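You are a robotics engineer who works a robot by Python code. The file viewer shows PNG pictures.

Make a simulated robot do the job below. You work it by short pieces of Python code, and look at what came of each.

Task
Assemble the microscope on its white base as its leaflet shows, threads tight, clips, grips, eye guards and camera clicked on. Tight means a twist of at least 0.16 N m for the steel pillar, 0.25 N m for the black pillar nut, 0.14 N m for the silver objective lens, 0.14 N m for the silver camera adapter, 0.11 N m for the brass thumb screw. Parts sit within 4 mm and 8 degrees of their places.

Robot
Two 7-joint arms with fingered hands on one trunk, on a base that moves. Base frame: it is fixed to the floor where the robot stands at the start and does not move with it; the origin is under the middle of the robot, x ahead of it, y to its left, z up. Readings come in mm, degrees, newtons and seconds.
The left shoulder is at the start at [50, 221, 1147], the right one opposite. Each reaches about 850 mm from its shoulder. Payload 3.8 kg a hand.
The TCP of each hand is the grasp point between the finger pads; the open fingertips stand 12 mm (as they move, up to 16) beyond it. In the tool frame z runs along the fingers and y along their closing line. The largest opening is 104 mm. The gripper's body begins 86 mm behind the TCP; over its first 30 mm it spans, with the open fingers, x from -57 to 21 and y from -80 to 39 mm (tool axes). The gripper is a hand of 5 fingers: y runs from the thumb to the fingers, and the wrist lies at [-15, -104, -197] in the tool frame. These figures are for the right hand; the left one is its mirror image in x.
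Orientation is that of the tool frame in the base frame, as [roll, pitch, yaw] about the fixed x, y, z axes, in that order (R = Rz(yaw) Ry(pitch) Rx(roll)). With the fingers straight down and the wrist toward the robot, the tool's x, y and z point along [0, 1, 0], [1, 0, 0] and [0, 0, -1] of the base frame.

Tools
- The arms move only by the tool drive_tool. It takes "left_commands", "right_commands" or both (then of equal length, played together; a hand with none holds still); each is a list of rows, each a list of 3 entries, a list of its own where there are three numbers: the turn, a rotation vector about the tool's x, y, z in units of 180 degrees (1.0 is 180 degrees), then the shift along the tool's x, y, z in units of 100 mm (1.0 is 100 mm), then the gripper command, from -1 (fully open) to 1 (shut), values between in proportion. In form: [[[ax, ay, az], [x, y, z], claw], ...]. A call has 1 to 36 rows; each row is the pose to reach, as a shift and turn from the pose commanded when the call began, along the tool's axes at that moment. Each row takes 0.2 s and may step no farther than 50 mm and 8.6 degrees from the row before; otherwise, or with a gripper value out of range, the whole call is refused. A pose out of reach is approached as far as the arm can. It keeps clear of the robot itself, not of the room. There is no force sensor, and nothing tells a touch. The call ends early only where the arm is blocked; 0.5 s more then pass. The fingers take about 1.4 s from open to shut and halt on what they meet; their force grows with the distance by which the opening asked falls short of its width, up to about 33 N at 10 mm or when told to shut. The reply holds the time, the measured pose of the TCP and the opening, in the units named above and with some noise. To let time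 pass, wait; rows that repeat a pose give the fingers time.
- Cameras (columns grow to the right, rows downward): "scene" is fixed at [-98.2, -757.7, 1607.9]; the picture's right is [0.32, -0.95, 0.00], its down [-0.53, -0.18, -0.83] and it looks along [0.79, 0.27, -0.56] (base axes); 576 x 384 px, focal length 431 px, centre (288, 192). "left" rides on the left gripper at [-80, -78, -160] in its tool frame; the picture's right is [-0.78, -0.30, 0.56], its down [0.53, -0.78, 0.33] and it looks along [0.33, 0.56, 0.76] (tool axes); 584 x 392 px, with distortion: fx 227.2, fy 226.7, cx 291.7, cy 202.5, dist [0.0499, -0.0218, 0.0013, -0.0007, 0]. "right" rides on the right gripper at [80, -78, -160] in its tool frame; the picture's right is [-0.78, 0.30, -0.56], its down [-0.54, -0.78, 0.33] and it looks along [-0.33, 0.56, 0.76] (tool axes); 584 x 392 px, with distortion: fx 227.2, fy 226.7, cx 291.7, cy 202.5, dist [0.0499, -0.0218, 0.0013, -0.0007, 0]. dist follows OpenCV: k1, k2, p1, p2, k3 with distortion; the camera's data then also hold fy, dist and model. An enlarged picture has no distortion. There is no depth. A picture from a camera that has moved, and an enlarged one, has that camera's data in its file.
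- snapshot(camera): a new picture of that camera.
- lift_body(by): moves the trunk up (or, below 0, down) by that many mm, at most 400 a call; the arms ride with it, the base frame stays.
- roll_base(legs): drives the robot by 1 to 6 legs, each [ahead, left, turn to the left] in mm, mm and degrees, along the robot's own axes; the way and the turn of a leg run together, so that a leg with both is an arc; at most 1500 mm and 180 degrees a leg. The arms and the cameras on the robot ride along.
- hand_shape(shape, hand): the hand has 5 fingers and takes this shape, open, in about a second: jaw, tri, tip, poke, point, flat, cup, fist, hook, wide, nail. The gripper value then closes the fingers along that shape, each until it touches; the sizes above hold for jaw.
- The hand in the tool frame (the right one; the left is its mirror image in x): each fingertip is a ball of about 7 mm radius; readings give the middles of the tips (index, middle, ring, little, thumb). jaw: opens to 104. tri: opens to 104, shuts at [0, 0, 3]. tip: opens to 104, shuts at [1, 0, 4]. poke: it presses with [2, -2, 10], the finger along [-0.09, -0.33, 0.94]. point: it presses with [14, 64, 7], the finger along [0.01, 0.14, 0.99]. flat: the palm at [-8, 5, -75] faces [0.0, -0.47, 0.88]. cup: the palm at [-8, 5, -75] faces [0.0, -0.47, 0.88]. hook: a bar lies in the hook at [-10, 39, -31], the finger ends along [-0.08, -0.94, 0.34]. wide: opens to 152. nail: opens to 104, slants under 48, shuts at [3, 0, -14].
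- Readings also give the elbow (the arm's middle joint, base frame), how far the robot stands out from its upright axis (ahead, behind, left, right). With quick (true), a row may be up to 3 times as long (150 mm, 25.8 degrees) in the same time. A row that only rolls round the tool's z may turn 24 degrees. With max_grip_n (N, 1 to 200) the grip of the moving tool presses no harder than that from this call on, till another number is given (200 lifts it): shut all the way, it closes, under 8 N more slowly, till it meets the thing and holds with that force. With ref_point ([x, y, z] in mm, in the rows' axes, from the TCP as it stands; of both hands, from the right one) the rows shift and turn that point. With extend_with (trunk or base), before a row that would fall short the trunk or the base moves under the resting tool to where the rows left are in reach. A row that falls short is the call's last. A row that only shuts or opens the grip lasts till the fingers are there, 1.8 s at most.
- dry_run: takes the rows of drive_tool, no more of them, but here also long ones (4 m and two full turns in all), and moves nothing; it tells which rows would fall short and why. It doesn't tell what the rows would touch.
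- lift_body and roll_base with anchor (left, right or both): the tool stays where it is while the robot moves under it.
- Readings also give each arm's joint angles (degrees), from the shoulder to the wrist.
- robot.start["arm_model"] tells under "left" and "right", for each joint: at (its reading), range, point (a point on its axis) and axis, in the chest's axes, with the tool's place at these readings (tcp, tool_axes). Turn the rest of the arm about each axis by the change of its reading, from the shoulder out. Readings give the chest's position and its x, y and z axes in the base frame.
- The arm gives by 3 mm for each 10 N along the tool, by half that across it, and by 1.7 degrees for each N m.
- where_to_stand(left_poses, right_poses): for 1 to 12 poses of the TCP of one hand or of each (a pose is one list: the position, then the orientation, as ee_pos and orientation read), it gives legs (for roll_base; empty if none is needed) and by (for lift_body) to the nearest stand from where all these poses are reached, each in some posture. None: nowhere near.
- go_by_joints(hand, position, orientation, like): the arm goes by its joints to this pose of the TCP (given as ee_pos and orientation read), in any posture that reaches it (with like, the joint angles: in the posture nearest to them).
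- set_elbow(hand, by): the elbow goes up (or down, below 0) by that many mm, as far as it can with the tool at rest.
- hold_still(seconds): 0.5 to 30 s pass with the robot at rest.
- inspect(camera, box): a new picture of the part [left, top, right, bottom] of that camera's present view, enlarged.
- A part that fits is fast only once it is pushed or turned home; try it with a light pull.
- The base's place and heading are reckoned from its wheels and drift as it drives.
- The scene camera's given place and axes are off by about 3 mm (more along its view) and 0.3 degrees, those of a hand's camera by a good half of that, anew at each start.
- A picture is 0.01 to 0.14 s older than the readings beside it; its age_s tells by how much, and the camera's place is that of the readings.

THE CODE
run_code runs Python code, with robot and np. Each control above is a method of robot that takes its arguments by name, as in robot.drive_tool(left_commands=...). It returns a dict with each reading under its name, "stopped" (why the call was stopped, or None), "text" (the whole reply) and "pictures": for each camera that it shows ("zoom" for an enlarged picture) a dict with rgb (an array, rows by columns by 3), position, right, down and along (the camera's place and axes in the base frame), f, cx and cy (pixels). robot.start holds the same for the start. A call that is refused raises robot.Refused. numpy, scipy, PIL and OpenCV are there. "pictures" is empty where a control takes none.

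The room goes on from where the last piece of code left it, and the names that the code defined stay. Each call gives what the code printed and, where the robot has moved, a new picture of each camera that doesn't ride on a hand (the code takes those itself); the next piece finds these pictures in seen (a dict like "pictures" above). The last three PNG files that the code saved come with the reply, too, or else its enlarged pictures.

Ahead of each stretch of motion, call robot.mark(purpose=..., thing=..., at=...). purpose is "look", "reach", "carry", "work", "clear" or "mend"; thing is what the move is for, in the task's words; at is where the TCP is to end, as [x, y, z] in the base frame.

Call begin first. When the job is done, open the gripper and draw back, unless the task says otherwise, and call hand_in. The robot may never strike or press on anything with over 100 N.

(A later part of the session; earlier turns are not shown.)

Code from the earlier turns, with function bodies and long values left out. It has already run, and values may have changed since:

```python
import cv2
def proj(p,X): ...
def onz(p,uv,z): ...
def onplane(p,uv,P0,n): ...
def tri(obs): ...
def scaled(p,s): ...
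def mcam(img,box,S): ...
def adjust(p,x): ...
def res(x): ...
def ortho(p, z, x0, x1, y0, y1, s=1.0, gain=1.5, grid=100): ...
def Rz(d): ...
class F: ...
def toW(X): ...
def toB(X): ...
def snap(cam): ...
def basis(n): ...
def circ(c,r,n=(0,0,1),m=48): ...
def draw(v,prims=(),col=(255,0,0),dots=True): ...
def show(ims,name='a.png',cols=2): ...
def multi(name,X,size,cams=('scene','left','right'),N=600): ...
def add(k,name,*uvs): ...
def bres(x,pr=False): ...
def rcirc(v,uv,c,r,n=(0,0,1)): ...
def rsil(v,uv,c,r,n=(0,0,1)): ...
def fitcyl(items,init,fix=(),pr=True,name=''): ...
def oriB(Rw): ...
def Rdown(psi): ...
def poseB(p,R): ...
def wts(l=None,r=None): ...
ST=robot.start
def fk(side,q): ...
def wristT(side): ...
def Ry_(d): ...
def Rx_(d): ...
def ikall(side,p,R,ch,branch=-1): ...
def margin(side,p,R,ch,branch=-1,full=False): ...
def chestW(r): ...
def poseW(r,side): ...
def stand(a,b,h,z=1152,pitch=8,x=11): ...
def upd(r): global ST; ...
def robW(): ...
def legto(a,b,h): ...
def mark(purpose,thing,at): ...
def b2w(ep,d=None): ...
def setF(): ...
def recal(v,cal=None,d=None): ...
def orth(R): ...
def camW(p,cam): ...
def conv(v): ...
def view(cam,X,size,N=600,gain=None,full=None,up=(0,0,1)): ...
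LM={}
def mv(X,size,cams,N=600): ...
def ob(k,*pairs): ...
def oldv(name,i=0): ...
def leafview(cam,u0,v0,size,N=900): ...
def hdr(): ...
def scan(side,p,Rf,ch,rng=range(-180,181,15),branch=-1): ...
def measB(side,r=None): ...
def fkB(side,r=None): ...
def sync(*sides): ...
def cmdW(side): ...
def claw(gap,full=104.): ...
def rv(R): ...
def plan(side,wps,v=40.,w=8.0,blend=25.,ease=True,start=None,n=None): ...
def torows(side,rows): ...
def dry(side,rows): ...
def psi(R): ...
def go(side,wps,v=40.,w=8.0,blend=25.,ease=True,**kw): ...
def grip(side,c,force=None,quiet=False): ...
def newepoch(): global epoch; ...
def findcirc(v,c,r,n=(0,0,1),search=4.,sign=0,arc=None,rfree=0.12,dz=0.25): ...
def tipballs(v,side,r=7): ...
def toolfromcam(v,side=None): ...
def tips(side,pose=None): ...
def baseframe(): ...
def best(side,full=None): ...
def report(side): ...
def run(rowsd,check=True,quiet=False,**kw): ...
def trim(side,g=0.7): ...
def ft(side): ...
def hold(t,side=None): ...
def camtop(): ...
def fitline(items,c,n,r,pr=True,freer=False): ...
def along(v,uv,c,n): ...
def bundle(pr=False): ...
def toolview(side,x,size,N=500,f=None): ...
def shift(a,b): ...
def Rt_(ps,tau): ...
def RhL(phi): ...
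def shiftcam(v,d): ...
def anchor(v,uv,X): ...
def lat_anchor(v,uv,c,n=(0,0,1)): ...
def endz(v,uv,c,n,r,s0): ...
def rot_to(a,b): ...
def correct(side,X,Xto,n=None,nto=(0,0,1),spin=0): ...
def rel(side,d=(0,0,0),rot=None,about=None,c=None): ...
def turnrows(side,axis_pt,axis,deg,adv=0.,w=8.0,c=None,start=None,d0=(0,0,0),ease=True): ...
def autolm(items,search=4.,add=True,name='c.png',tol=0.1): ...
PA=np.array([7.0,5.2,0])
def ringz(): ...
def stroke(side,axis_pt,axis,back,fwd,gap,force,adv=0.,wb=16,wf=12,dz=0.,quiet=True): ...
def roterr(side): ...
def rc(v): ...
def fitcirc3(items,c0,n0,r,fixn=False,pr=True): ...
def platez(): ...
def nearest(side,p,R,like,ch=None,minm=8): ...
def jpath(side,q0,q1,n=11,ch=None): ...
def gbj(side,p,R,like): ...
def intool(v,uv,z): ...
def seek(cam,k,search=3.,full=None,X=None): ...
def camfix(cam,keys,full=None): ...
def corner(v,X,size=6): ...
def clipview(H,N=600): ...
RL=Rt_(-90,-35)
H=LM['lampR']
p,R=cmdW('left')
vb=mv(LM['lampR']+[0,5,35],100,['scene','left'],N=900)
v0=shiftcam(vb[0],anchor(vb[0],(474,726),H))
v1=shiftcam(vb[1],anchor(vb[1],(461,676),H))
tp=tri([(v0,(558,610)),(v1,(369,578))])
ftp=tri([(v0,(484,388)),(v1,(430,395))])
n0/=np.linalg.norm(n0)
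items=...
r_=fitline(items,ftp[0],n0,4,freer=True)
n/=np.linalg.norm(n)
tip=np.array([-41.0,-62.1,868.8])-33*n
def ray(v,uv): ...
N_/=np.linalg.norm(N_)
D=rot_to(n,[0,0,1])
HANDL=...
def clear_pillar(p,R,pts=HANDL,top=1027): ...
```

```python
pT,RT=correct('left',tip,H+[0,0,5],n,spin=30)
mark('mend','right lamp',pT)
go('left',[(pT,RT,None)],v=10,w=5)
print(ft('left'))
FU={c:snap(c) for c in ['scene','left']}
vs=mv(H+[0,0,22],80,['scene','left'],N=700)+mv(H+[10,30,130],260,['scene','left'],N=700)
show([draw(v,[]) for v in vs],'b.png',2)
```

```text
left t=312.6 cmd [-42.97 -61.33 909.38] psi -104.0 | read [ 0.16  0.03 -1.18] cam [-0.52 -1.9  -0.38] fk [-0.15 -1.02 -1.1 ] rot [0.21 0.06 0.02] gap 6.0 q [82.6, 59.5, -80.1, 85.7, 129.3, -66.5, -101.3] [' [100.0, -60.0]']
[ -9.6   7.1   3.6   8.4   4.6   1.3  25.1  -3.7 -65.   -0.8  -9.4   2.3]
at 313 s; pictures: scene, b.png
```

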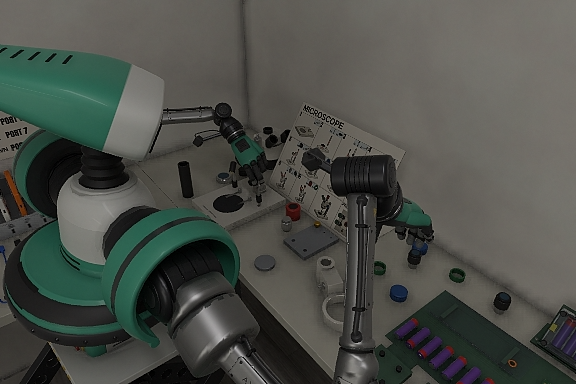

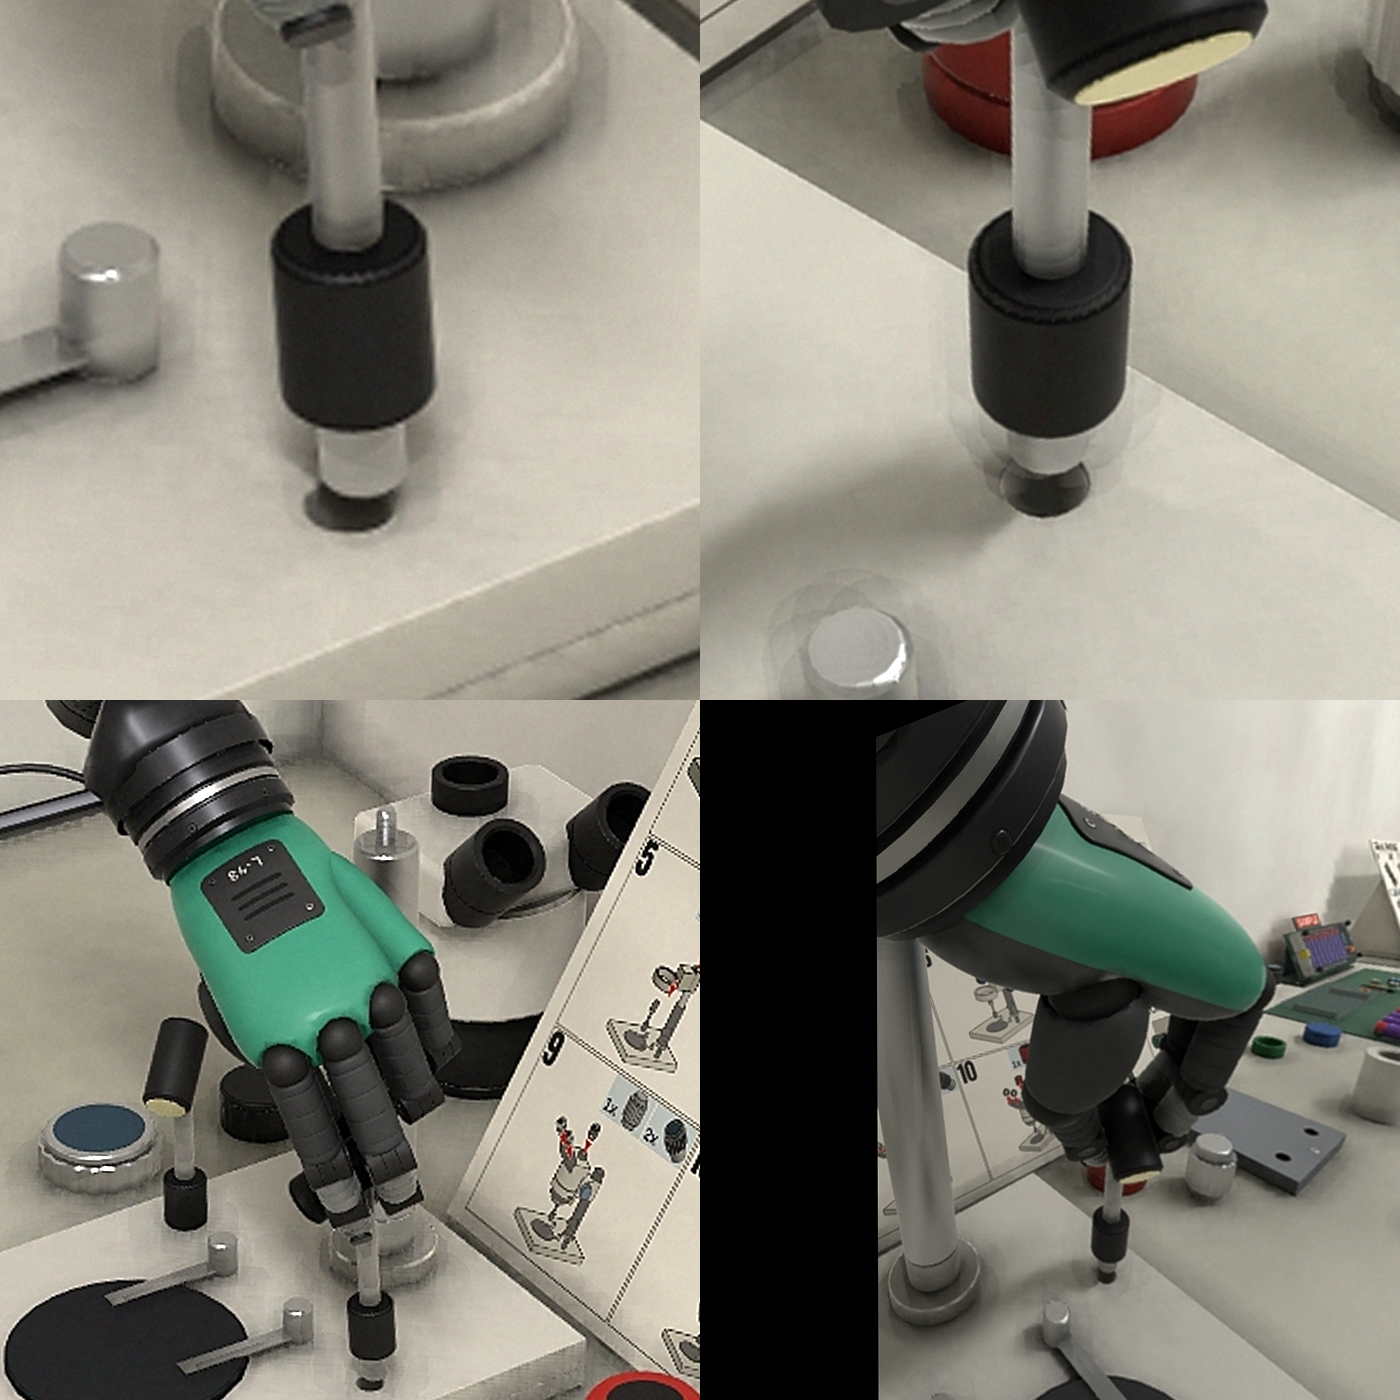

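```python
v0=shiftcam(vs[0],anchor(vs[0],(349,506),H)); v1=shiftcam(vs[1],anchor(vs[1],(344,485),H))
tp=tri([(v0,(365,474)),(v1,(348,444))]); ftp=tri([(v0,(350,240)),(v1,(351,263))]); print(tp,ftp,tp[0]-H)
n=ftp[0]-tp[0]; n/=np.linalg.norm(n); print(n)
pT,RT=correct('left',tp[0],H+[0,0,2],n*.5+np.array([0,0,.5]))
go('left',[(pT,RT,None)],v=3,w=2)
hold(0.5)
FU={c:snap(c) for c in ['scene','left']}
vs=mv(H+[0,0,10],50,['scene','left'],N=700)
show([draw(v,[]) for v in vs],'b.png',2)
```

```text
Traceback (most recent call last):
  File "code107", line 1, in <module>
    v0=shiftcam(vs[0],anchor(vs[0],(349,506),H)); v1=shiftcam(vs[1],anchor(vs[1],(344,485),H))
                      ~~~~~~^^^^^^^^^^^^^^^^^^^
  File "code43", line 5, in anchor
    o,d=ray(v,uv); e=(np.array(X)-o); return e-d*(e@d)
    ^^^
ValueError: too many values to unpack (expected 2)
at 313 s; pictures: none, as the robot has not moved
```

```python
print({k:(v if k!='rgb' else v.shape) for k,v in FU['left'].items() if k not in('Rc',)}.keys())
def ray(v,uv):
    uv=np.array(uv,float); fy=v.get('fy') or v['f']
    x=(uv[0]-v['cx'])/v['f']; y=(uv[1]-v['cy'])/fy
    if v.get('dist') is not None:
        x,y=cv2.undistortPointsIter(np.array([[[x,y]]]),np.eye(3),np.array(v['dist'],float),None,None,(3,50,1e-10))[0,0]
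    d=v['along']+x*v['right']+y*v['down']; return np.array(v['position'],float),d/np.linalg.norm(d)
for f_ in [FU['left'],FU['scene'],vs[0]]:
    o,d=ray(f_,(100,50)); print(proj(f_,o+200*d))
v0=shiftcam(vs[0],anchor(vs[0],(349,506),H)); v1=shiftcam(vs[1],anchor(vs[1],(344,485),H))
tp=tri([(v0,(365,474)),(v1,(348,444))]); ftp=tri([(v0,(350,240)),(v1,(351,263))]); print(tp,ftp,tp[0]-H)
n=ftp[0]-tp[0]; n/=np.linalg.norm(n); print(n)
assert np.linalg.norm(tp[0]-H)<10 and n[2]>.99
pT,RT=correct('left',tp[0],H+[0,0,2],n*.5+np.array([0,0,.5]))
go('left',[(pT,RT,None)],v=3,w=2)
FU={c:snap(c) for c in ['scene','left']}
vs=mv(H+[0,0,10],50,['scene','left'],N=700)
show([draw(v,[]) for v in vs],'b.png',2)
```

```text
dict_keys(['position', 'right', 'down', 'along', 'f', 'cx', 'cy', 'fy', 'dist', 'model', 'age_s', 'rgb', 'cam', 'ep', 'pc', 'Rv'])
[100.  50.]
[100.  50.]
[100.  50.]
(array([-42.77, -66.3 , 830.46]), array([0.03, 0.03])) (array([-44.13, -65.08, 862.87]), array([0.14, 0.14])) [ 0.94 -1.89  5.3 ]
[-0.04  0.04  1.  ]
left t=313.4 cmd [-42.25 -60.92 906.15] psi -103.8 | read [ 1.16  0.64 -0.95] cam [-1.53 -0.99 -0.9 ] fk [-0.71 -0.5  -1.99] rot [-0.17 -0.05  0.09] gap 6.0 q [82.8, 58.8, -80.5, 84.9, 128.6, -67.2, -100.6] [' [100.0, -60.0]']
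at 313 s; pictures: scene, b.png
```

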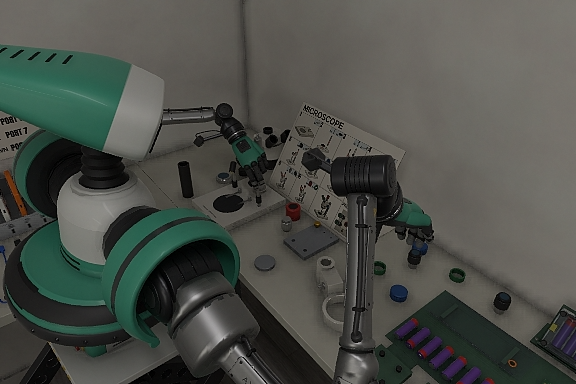

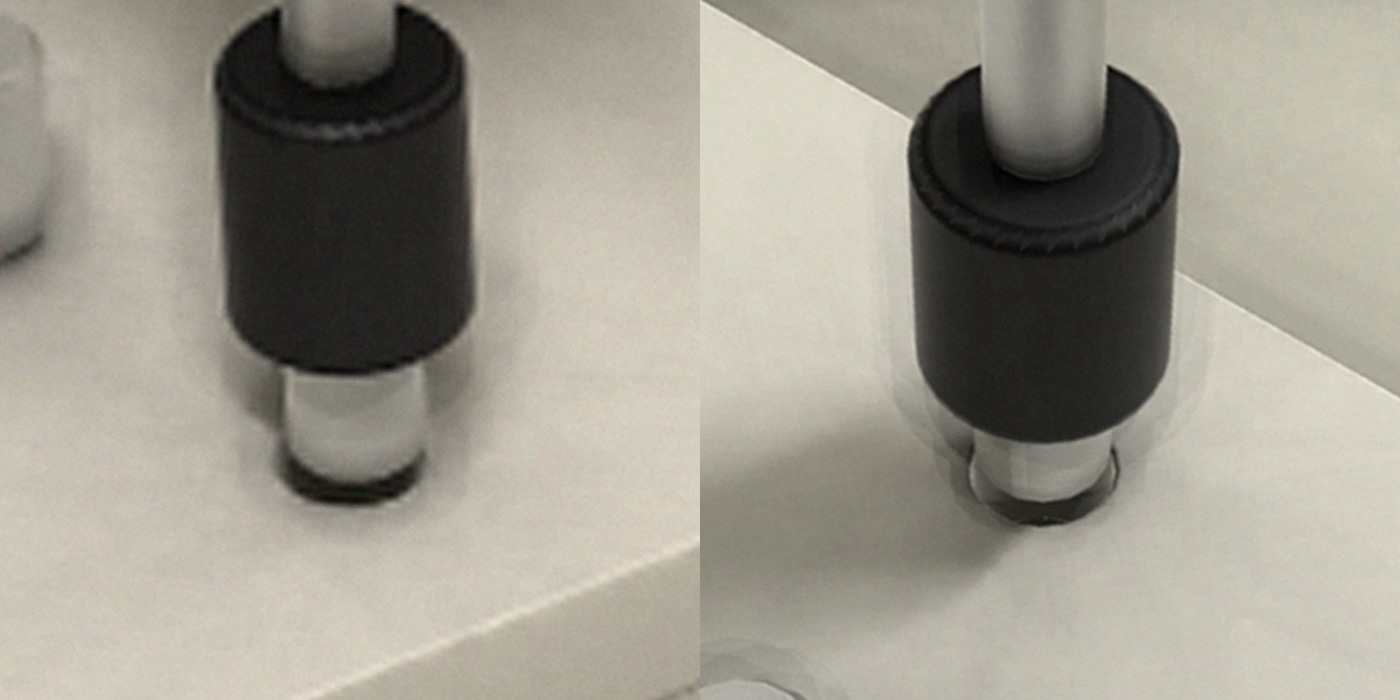

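```python
p,R=cmdW('left')
go('left',[(p+[-0.1,0.2,-5],R,None)],v=2.5)
FU={c:snap(c) for c in ['scene','left']}
vs=mv(H+[0,0,10],50,['scene','left'],N=700)
show([draw(v,[]) for v in vs],'b.png',2)
```

```text
left t=314.6 cmd [-42.35 -60.72 901.15] psi -103.8 | read [ 0.02  0.33 -2.05] cam [-1.58 -2.01 -2.27] fk [-0.95 -1.45 -2.06] rot [-0.1  -0.09  0.07] gap 6.0 q [82.2, 58.7, -80.5, 84.9, 128.4, -66.7, -100.9] [' [100.0, -60.0]']
at 315 s; pictures: scene, b.png
```

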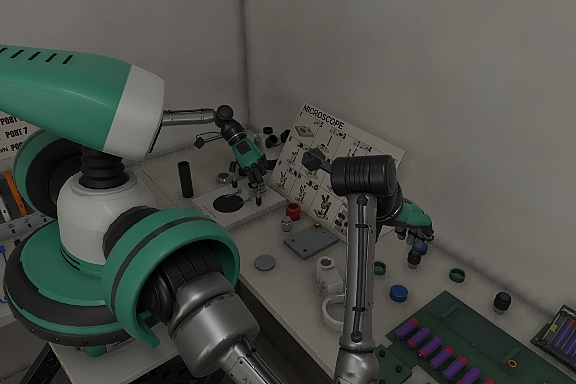

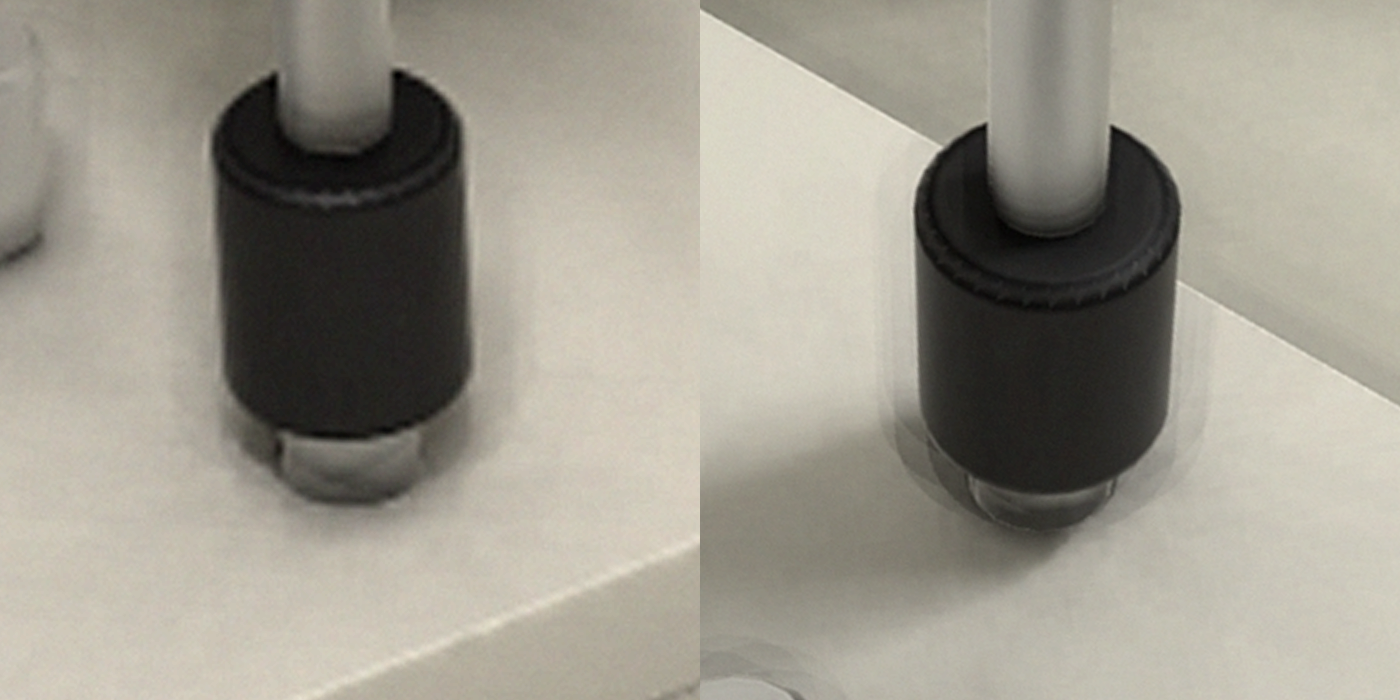

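```python
p,R=cmdW('left')
go('left',[(p+[0,0,-8.5],R,None)],v=3.5)
FU={c:snap(c) for c in ['scene','left']}
vs=mv(H+[0,0,10],50,['scene','left'],N=700)+mv(H+[-10,8,75],90,['left'],N=700)+mv(PA.tolist()[:2]+[990],200,['scene'],N=700)
def lampprims(H,hd):
    d=Rz(hd)@[np.cos(np.radians(35)),0,-np.sin(np.radians(35))]; top=H+[0,0,88.5]
    return [np.array([H,top]),np.array([top-5*d,top+33*d]),circ(top+33*d,9,d)]
show([draw(v,[]) for v in vs],'b.png',2)
```

```text
left t=315.9 cmd [-42.35 -60.72 892.65] psi -103.8 | read [-0.57 -0.42 -0.15] cam [ 0.46 -0.25  0.22] fk [-0.02 -0.66 -0.7 ] rot [-0.16 -0.09  0.05] gap 2.8 q [81.4, 58.3, -80.5, 84.1, 128.4, -66.4, -101.8] [' [100.0, -60.0]']
at 316 s; pictures: scene, b.png
```

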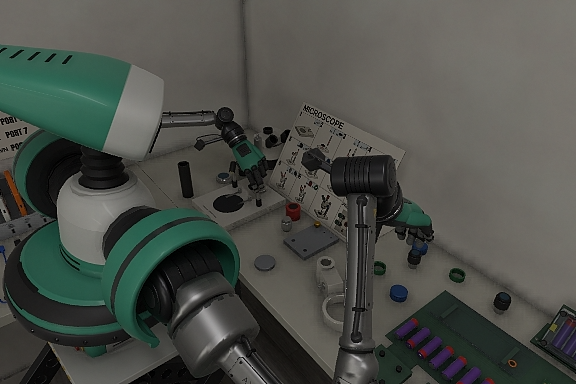

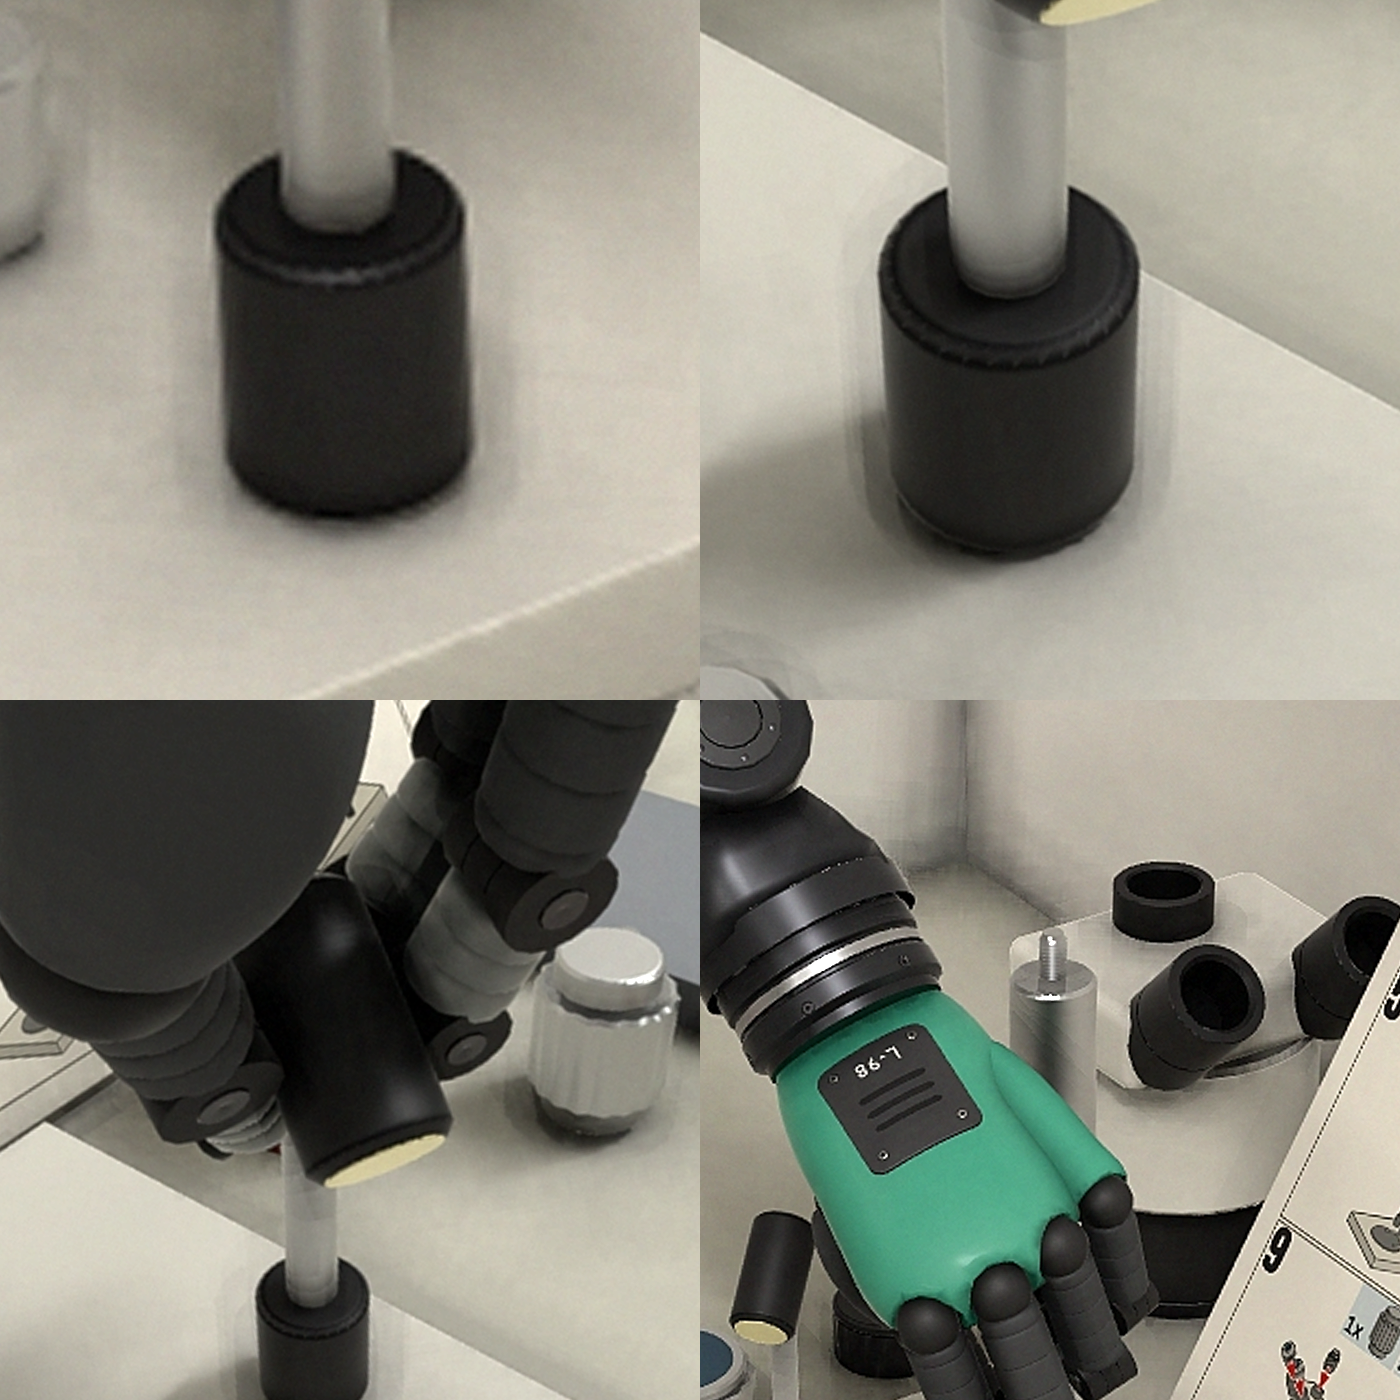

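```python
v=vs[2]
ftop=H+[0,0,20.5]
v=shiftcam(v,lat_anchor(v,(311,590),H))
for z in [888,891,894,897,900]:
    X=onz(v,(387,460),z); d=X-H; print(z,X,np.hypot(d[0],d[1]).round(1),np.degrees(np.arctan2(d[1],d[0])).round(1), 'diam',np.linalg.norm(onplane(v,(326,483),X,v['along'])-onplane(v,(446,437),X,v['along'])).round(1))
N_=np.cross(ray(v,(378,440))[1],ray(v,(297,220))[1]); N_/=np.linalg.norm(N_)
for hd in range(120,180,5):
    d=(Rz(hd)@[np.cos(np.radians(35)),0,-np.sin(np.radians(35))]); print(hd,round(np.degrees(np.arcsin(d@N_)),1),end=' | ')
print(onz(vs[0],(341,215),845.7), 'foot top z:', [ (z,onz(vs[0],(341,215),z).round(1)) for z in (844,846,848)])
p,R=cmdW('left')
for s in [0,-5,-10,-15]:
    pT,RT=correct('left',H,H,spin=s); print(s,clear_pillar(pT,RT).round())
```

```text
888 [-64.39 -55.33 888.  ] 22.6 156.3 diam 16.6
891 [-66.45 -52.43 891.  ] 25.7 152.2 diam 16.2
894 [-68.51 -49.52 894.  ] 28.9 149.0 diam 15.8
897 [-70.56 -46.62 897.  ] 32.2 146.5 diam 15.4
900 [-72.62 -43.72 900.  ] 35.6 144.4 diam 14.9
120 -25.0 | 125 -20.9 | 130 -16.9 | 135 -12.8 | 140 -8.8 | 145 -4.9 | 150 -1.0 | 155 2.8 | 160 6.6 | 165 10.3 | 170 13.8 | 175 17.2 | [-43.27 -62.56 845.7 ] foot top z: [(844, array([-41.9, -60.5, 844. ])), (846, array([-43.5, -62.9, 846. ])), (848, array([-45.1, -65.3, 848. ]))]
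0 [ 13.  31.  62.  96.  41.  60.  21.  27.  80. 100. 149. 156.]
-5 [  7.  32.  65.  99.  34.  53.  14.  20.  75.  93. 142. 149.]
-10 [  2.  35.  68. 102.  26.  46.   7.  13.  71.  87. 135. 141.]
-15 [ -2.  37.  70. 105.  19.  38.   0.   8.  68.  82. 127. 134.]
at 316 s; pictures: none, as the robot has not moved
```

```python
p,R=cmdW('left')
pg=H+Rz(-29)@np.array([-7.5,0,0])+[0,0.7,80]; Rg=Rz(-29)@RL
mark('mend','right lamp',pg)
rows=[(p,R,claw(34))]+plan('left',[(pg,Rg,claw(32))],v=8,w=6,start=(p,R,claw(34)))
run({'left':rows})
FU={c:snap(c) for c in ['scene','left']}
vs=mv(H+[-10,8,65],110,['scene','left'],N=700)
show([draw(v,[]) for v in vs],'b.png',2)
```

```text
left t=318.9 cmd [-50.27 -60.07 905.17] psi -119.0 | read [ 0.25 -1.23 -2.07] cam [ 0.5  -1.45 -1.23] fk [-0.07 -1.98 -2.46] rot [0.08 0.18 0.01] gap 32.6 q [79.5, 63.3, -78.5, 91.2, 128.2, -64.6, -122.2] [' [100.0, -110.0]']
at 319 s; pictures: scene, b.png
```

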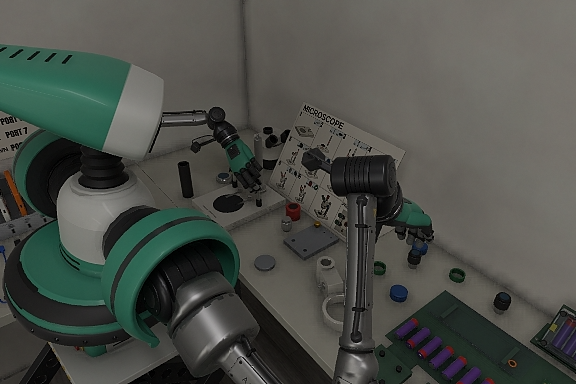

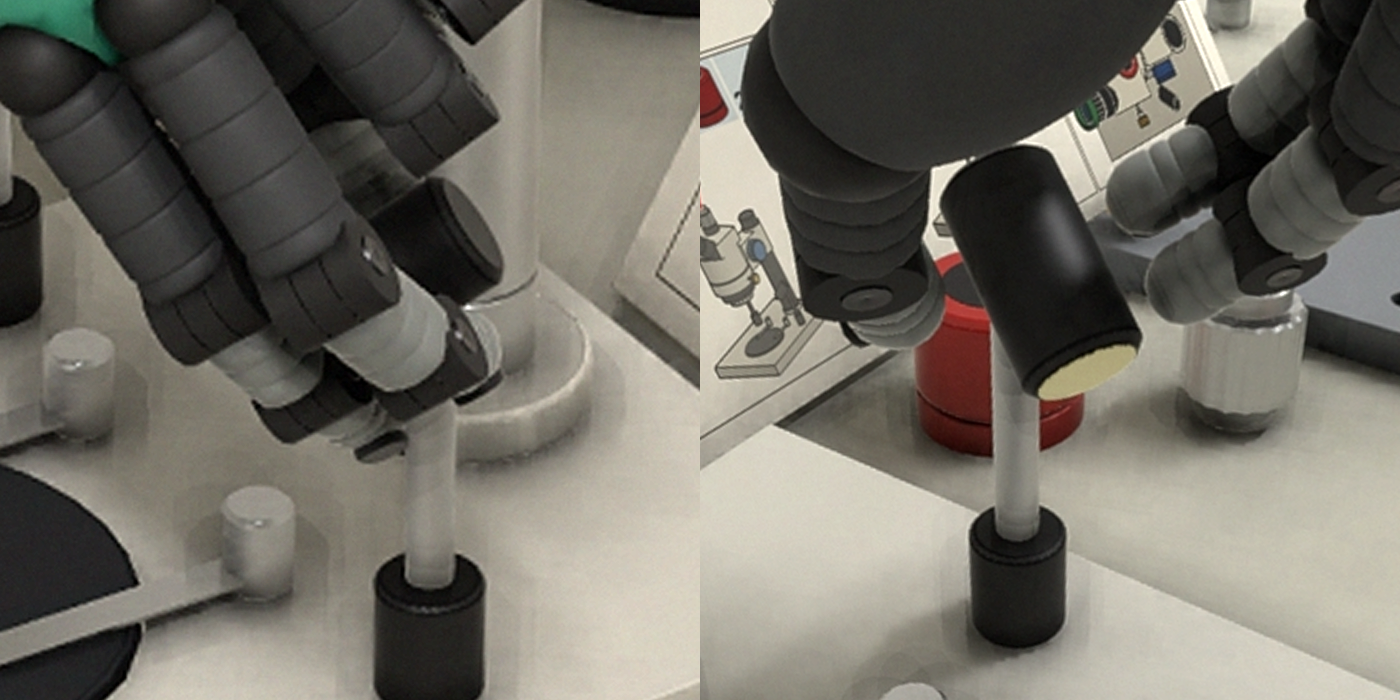

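```python
p,R=cmdW('left'); p=p+[0,0.8,2.5]
mark('work','right lamp',p)
rows=[(p,R,claw(30)),(p,R,1.0)]
run({'left':rows},max_grip_n=8); print(ft('left'))
run({'left':turnrows('left',H,[0,0,1],-15.5,w=5)})
FU={c:snap(c) for c in ['scene','left']}
vs=mv(H+[-10,8,55],130,['scene','left'],N=700)
show([draw(v,[]) for v in vs],'b.png',2); print(ft('left'))
```

```text
left t=320.2 cmd [-50.27 -59.27 907.67] psi -119.0 | read [ 0.06 -0.11 -0.67] cam [-0.26 -1.85 -0.13] fk [ 0.1  -1.1  -0.44] rot [0.05 0.19 0.09] gap 16.5 q [79.8, 63.5, -78.2, 91.2, 128.3, -65.1, -122.0] [' [100.0, -110.0]']
[ -9.5  13.5   3.7   9.1  14.2   3.4  24.7  -7.  -54.9  -0.2 -18.    3.1]
left t=321.7 cmd [-48.65 -57.7  907.67] psi -134.5 | read [ 0.17 -0.29 -0.37] cam [-1.79 -0.83 -0.63] fk [-0.83  0.04 -0.42] rot [-0.21  0.01  0.35] gap 14.7 q [80.3, 56.3, -76.6, 79.5, 130.0, -80.6, -135.3] [' [60.0, -110.0]']
[ -9.5  13.5   3.7   9.1  14.2   3.4  24.5  -5.2 -65.2  -0.3 -15.8   3.5]
at 322 s; pictures: scene, b.png
```

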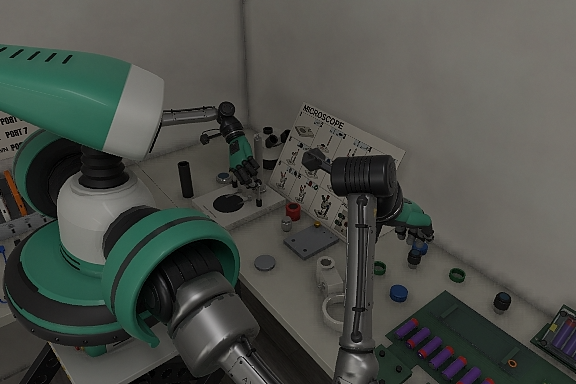

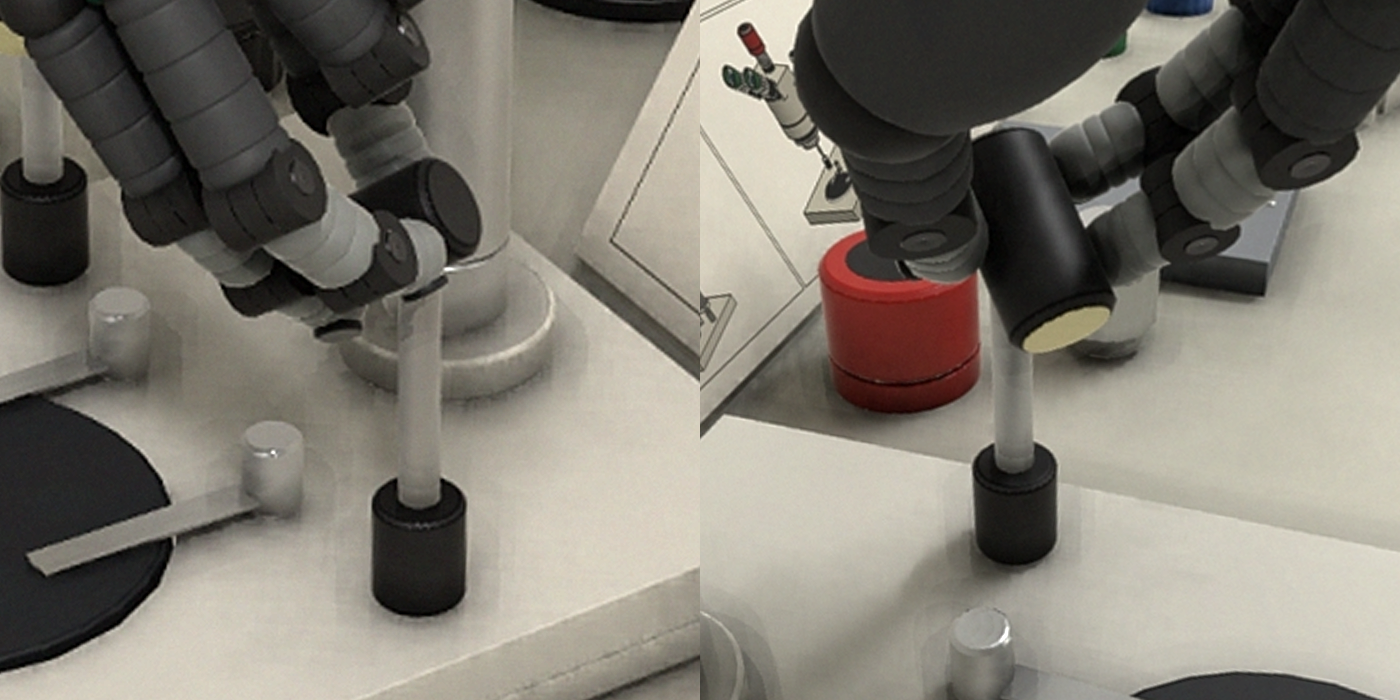

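```python
def lamphead(v,face,back):
    N_=np.cross(ray(v,face)[1],ray(v,back)[1]); N_/=np.linalg.norm(N_)
    hs=np.arange(0,360,.5); e=[(Rz(h)@[np.cos(np.radians(35)),0,-np.sin(np.radians(35))])@N_ for h in hs]
    return [hs[i] for i in range(len(hs)-1) if e[i]*e[i+1]<0]
print(lamphead(vs[1],(363,317),(300,165)))
ch=chestW(ST); print(ch[0])
SL=np.array([-175.5,155.5,905.])
for tau in [30,40,50]:
    print('tau',tau); hdr(range(-90,136,15)) if 0 else None
    for nm,p in [('pick',SL),('high',np.array([7,5,1137.])),('low',np.array([7,5,939.]))]:
        print(nm,' '.join(f"{ps}:{margin('left',p,Rt_(ps,tau),ch):.0f}" for ps in range(-60,136,15)))
```

```text
[np.float64(134.0), np.float64(285.5)]
[-543.97 -314.44 1154.4 ]
tau 30
pick -60:21 -45:28 -30:36 -15:45 0:43 15:33 30:24 45:17 60:11 75:8 90:8 105:11 120:4 135:8
high -60:-99 -45:18 -30:32 -15:42 0:51 15:50 30:43 45:38 60:35 75:29 90:22 105:16 120:11 135:5
low -60:-99 -45:33 -30:44 -15:55 0:53 15:44 30:36 45:32 60:31 75:31 90:20 105:9 120:6 135:2
tau 40
pick -60:12 -45:21 -30:30 -15:39 0:43 15:37 30:28 45:19 60:11 75:7 90:5 105:8 120:13 135:18
high -60:-99 -45:-99 -30:26 -15:39 0:49 15:49 30:40 45:33 60:31 75:31 90:21 105:10 120:2 135:-2
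low -60:-99 -45:14 -30:38 -15:50 0:58 15:46 30:36 45:30 60:27 75:28 90:17 105:6 120:6 135:7
tau 50
pick -60:-2 -45:12 -30:22 -15:33 0:41 15:37 30:32 45:22 60:13 75:7 90:4 105:6 120:11 135:16
high -60:-99 -45:-99 -30:21 -15:36 0:49 15:49 30:37 45:29 60:25 75:25 90:17 105:9 120:6 135:1
low -60:-99 -45:-99 -30:30 -15:45 0:49 15:48 30:37 45:29 60:25 75:25 90:18 105:8 120:13 135:12
at 322 s; pictures: none, as the robot has not moved
```

```python
p,R=cmdW('left')
RS=Rt_(25,38); uS=RS[:,2].copy(); uS[2]=0; uS/=np.linalg.norm(uS)
SG=np.array([-175.5,155.5,899.])-2*uS
pre=SG-55*RS[:,2]
mark('clear','right lamp',p-55*R[:,2])
rows=[(p,R,claw(36))]+plan('left',[(p-55*R[:,2],R,claw(40))],v=22,start=(p,R,claw(36)))
run({'left':rows},max_grip_n=10)
FU={c:snap(c) for c in ['scene','left']}
vs=mv(H+[-10,8,45],130,['scene','left'],N=600)
mark('reach','black sleeve',pre)
wps=[(np.array([-130,15,1010.]),Rt_(-85,-12),claw(50)),(np.array([-190,140,1000.]),Rt_(-15,22),claw(58)),(pre,RS,claw(58))]
rows=plan('left',wps,v=40,w=8.2,blend=40)
print(len(rows),min(clear_pillar(r[0],r[1]).min() for r in rows)); print(margin('left',pre,RS,chestW(ST),full=True))
run({'left':rows})
FU={c:snap(c) for c in ['scene','left']}
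vs+=mv(np.array([-175.5,155.5,875]),150,['scene','left'],N=600)
show([draw(v,[circ([-175.5,155.5,919],17.7),circ([-175.5,155.5,801],17.7)]) for v in vs],'b.png',2); print(toW(ST['left_elbow']))
```

```text
left t=324.1 cmd [-71.15 -35.59 952.72] psi -134.5 | read [ 1.7  -0.8  -1.72] cam [ 0.41 -1.95 -1.46] fk [ 1.45 -0.62 -0.92] rot [-0.11  0.01  0.01] gap 38.5 q [85.4, 62.3, -77.2, 84.5, 132.9, -84.2, -132.9] [' [70.0, -100.0]']
23 40.905452496951
Traceback (most recent call last):
  File "code115", line 13, in <module>
    print(len(rows),min(clear_pillar(r[0],r[1]).min() for r in rows)); print(margin('left',pre,RS,chestW(ST),full=True))
                                                                             ~~~~~~^^^^^^^^^^^^^^^^^^^^^^^^^^^^^^^^^^^^
  File "code17", line 31, in margin
    o=ikall(side,p,R,ch,branch)
  File "code17", line 13, in ikall
    s=SG[side]; pc=ch[1].T@(np.array(p,float)-ch[0]); Rc=ch[1].T@R
      ~~^^^^^^
IndexError: only integers, slices (`:`), ellipsis (`...`), numpy.newaxis (`None`) and integer or boolean arrays are valid indices
at 324 s; pictures: scene, 988_zoom.png, 989_zoom.png
```

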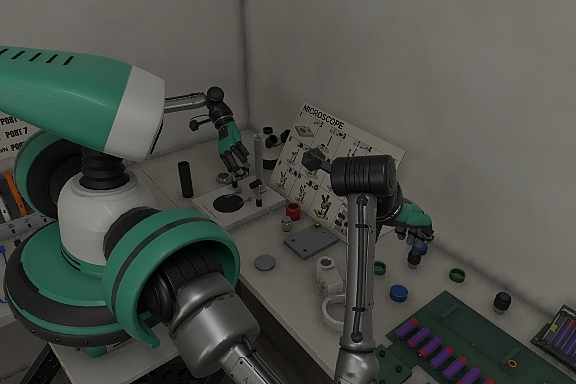

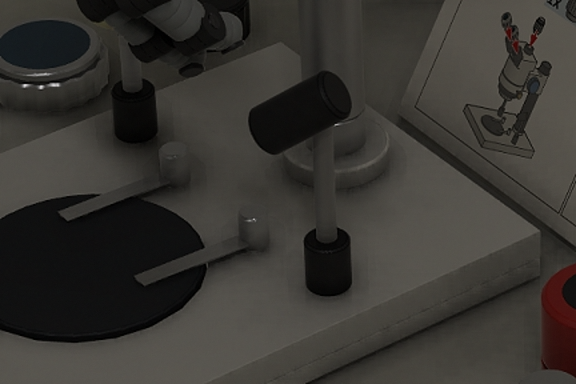

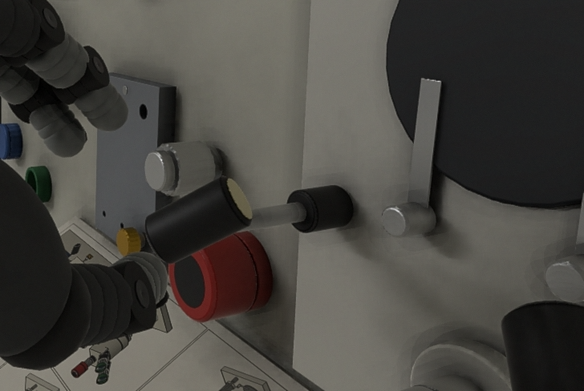

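```python
import types,dis
def gnames(co):
    s={i.argval for i in dis.get_instructions(co) if i.opname in('LOAD_GLOBAL','LOAD_NAME')}
    for c in co.co_consts:
        if isinstance(c,types.CodeType): s|=gnames(c)
    return s
G_=globals(); used=set()
for k_,f_ in list(G_.items()):
    if isinstance(f_,types.FunctionType) and f_.__globals__ is G_: used|=gnames(f_.__code__)
print(sorted(k for k in used if k in G_ and not isinstance(G_[k],(types.FunctionType,types.ModuleType))))
print(sorted(k for k in G_ if isinstance(G_[k],types.FunctionType)))
SLG=SG.copy()
for sg in [1,-1]:
    SG={'left':sg,'right':-sg}
    try: print(sg,margin('left',*cmdW('left'),chestW(ST),full=True))
    except Exception as e: print(e)
print(ST['left_joint angles'])
```

```text
['AM', 'CAL', 'CIRC', 'CLAW', 'CMD', 'CP', 'E0', 'EP', 'F', 'FU', 'L0', 'LF', 'LM', 'LOG', 'LP0', 'LU', 'LV', 'M2', 'MNT', 'O', 'OBS', 'P3', 'PA', 'PHI', 'PV', 'R0', 'R00', 'RF', 'RM', 'RNG', 'Rot', 'S0', 'SC', 'SF', 'SG', 'ST', 'SX', 'Slerp', 'TH', 'V', 'W0', '_d4', '_q4', 'epoch', 'obs', 'pts', 'robot']
['Rdown', 'RhL', 'Rt_', 'Rx_', 'Ry_', 'Rz', '_bundle', '_camW', '_run', 'add', 'adjust', 'along', 'anchor', 'autolm', 'b2w', 'baseframe', 'basis', 'best', 'bres', 'bundle', 'camR', 'camW', 'camfix', 'camtop', 'chestW', 'circ', 'claw', 'clear_pillar', 'clipview', 'cmdW', 'conv', 'corner', 'correct', 'draw', 'dry', 'endz', 'f', 'findcirc', 'fitcirc3', 'fitcyl', 'fitline', 'fk', 'fkB', 'ft', 'gaussian_filter', 'gbj', 'gnames', 'go', 'grip', 'hdr', 'hold', 'ikall', 'inter', 'intool', 'jpath', 'lamphead', 'lampprims', 'lat_anchor', 'leafview', 'least_squares', 'legto', 'map_coordinates', 'margin', 'mark', 'mcam', 'measB', 'mosaic', 'multi', 'mv', 'nearest', 'newepoch', 'ob', 'oldv', 'onplane', 'onz', 'oriB', 'orth', 'ortho',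 'plan', 'platez', 'poseB', 'poseW', 'proj', 'psi', 'ray', 'rc', 'rcirc', 'recal', 'rel', 'report', 'res', 'ringz', 'robW', 'rot_to', 'roterr', 'rsil', 'run', 'rv', 'save', 'scaled', 'scan', 'seek', 'setF', 'shift', 'shiftcam', 'show', 'snap', 'stand', 'stroke', 'sync', 'tipballs', 'tips', 'toB', 'toW', 'toolfromcam', 'toolview', 'torows', 'tri', 'trim', 'turnrows', 'upd', 'view', 'wristT', 'wts', 'zoom']
1 (np.float64(30.723294964539832), array([  86.23,   62.7 ,  -78.2 ,   84.89,  133.28,  -84.01, -133.07]), array([-393.46,  170.84, 1121.3 ]))
-1 (-99, None, None)
[85.4, 62.3, -77.2, 84.5, 132.9, -84.2, -132.9]
at 324 s; pictures: none, as the robot has not moved
```

```python
SG={'left':1,'right':-1}
print(margin('left',pre,RS,chestW(ST),full=True), margin('left',SLG,RS,chestW(ST),full=True))
mark('reach','black sleeve',pre)
run({'left':rows})
FU={c:snap(c) for c in ['scene','left']}
vs=vs[:2]+mv(np.array([-175.5,155.5,875]),170,['scene','left'],N=600)
show([draw(v,[circ([-175.5,155.5,919],17.7),circ([-175.5,155.5,801],17.7)]) for v in vs],'b.png',2); print(toW(ST['left_elbow']))
show([FU['left']],'a.png')
```

```text
(np.float64(33.66875500769004), array([-30.74,  51.6 ,  53.31, 110.33,  91.9 , -62.52,  17.71]), array([-637.72,  143.66, 1010.12])) (np.float64(31.16043288833498), array([-31.95,  51.07,  45.18, 112.84,  87.75, -54.  ,  19.63]), array([-640.63,  140.11, 1006.61]))
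left t=329.1 cmd [-190.66  188.    942.34] psi 25.0 | read [-0.25 -1.57 -2.34] cam [ 0.55 -1.89 -2.64] fk [-0.46 -0.97 -1.89] rot [-0.08 -0.1   0.04] gap 57.5 q [85.0, 115.3, -91.8, 110.5, 128.0, -32.7, 3.3] [' [70.0, -170.0]']
[-649.65  174.98 1168.5 ]
at 329 s; pictures: scene, b.png, a.png
```

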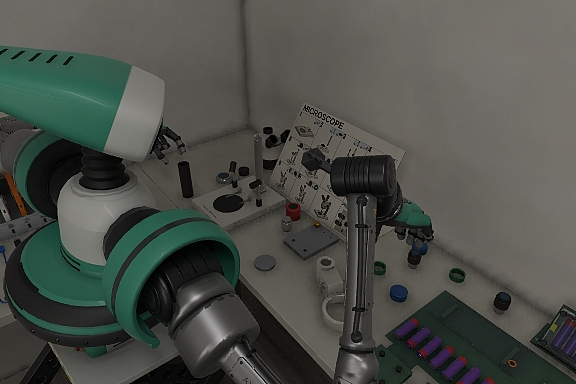

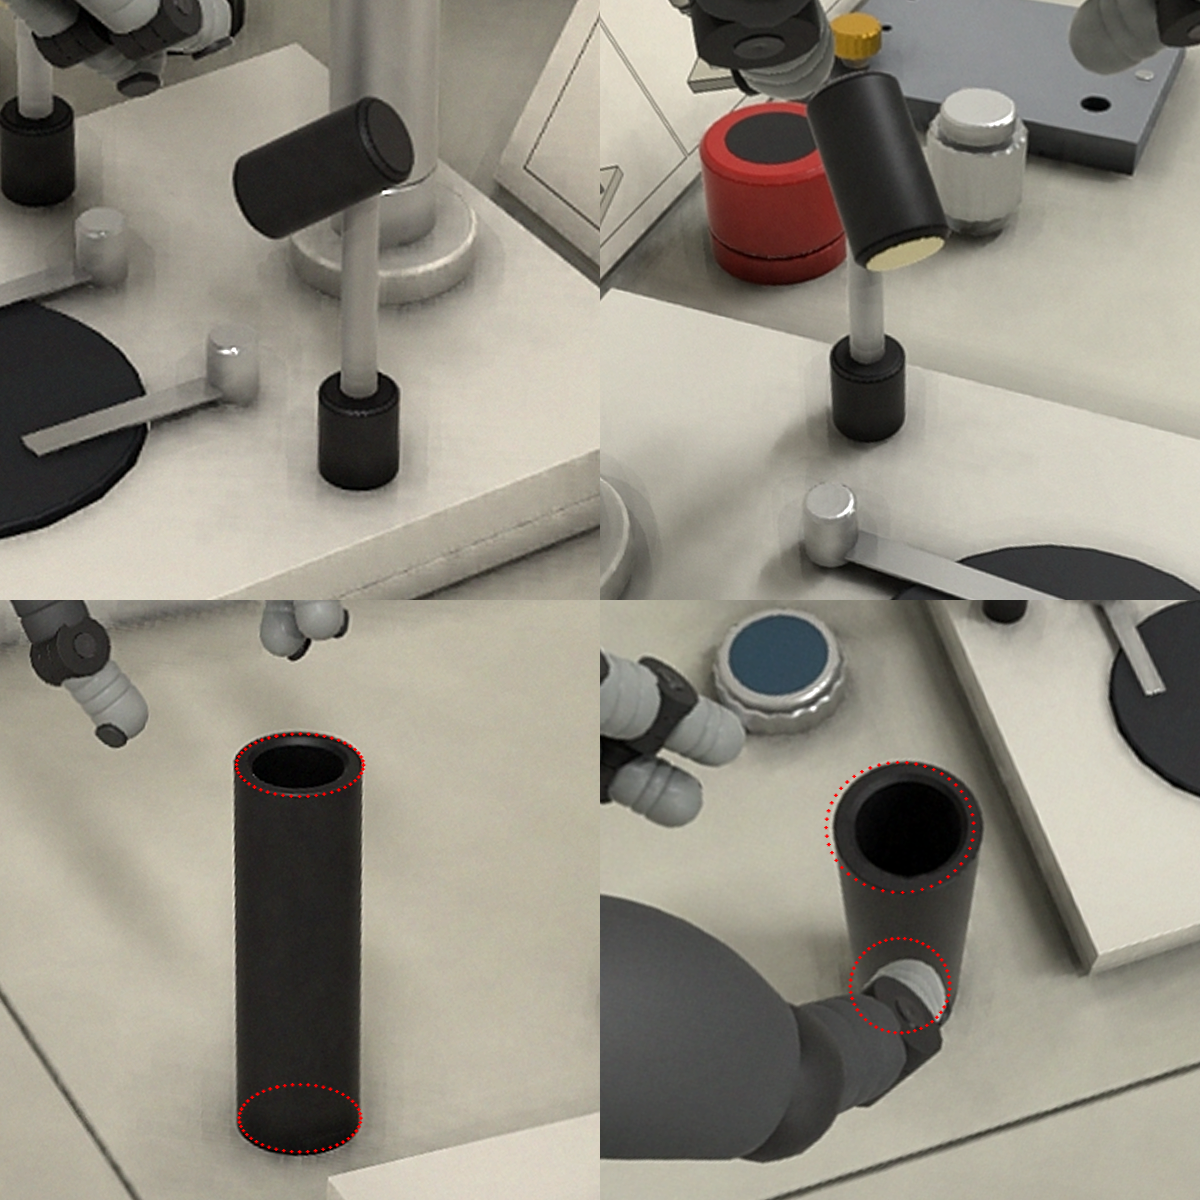

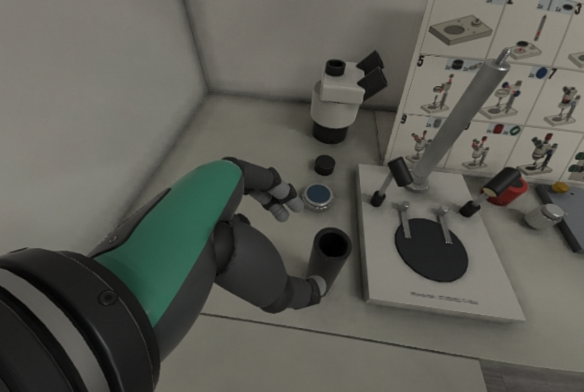

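```python
zs=[robot.inspect(camera='left',box=b)['pictures']['zoom']['rgb'] for b in [[400,55,500,125],[470,55,570,125],[395,115,495,185],[470,115,570,185],[290,40,410,150],[340,140,540,330]]]
zs=[np.clip(z*1.6,0,255).astype(np.uint8) for z in zs]
show(zs,'a.png',3)
X=intool(vs[3],(308,226),919); print(X)
```

```text
(array([-176.78,  155.61,  921.64]), array([-176.23,  153.72,  919.  ]))
at 329 s; pictures: a.png
```

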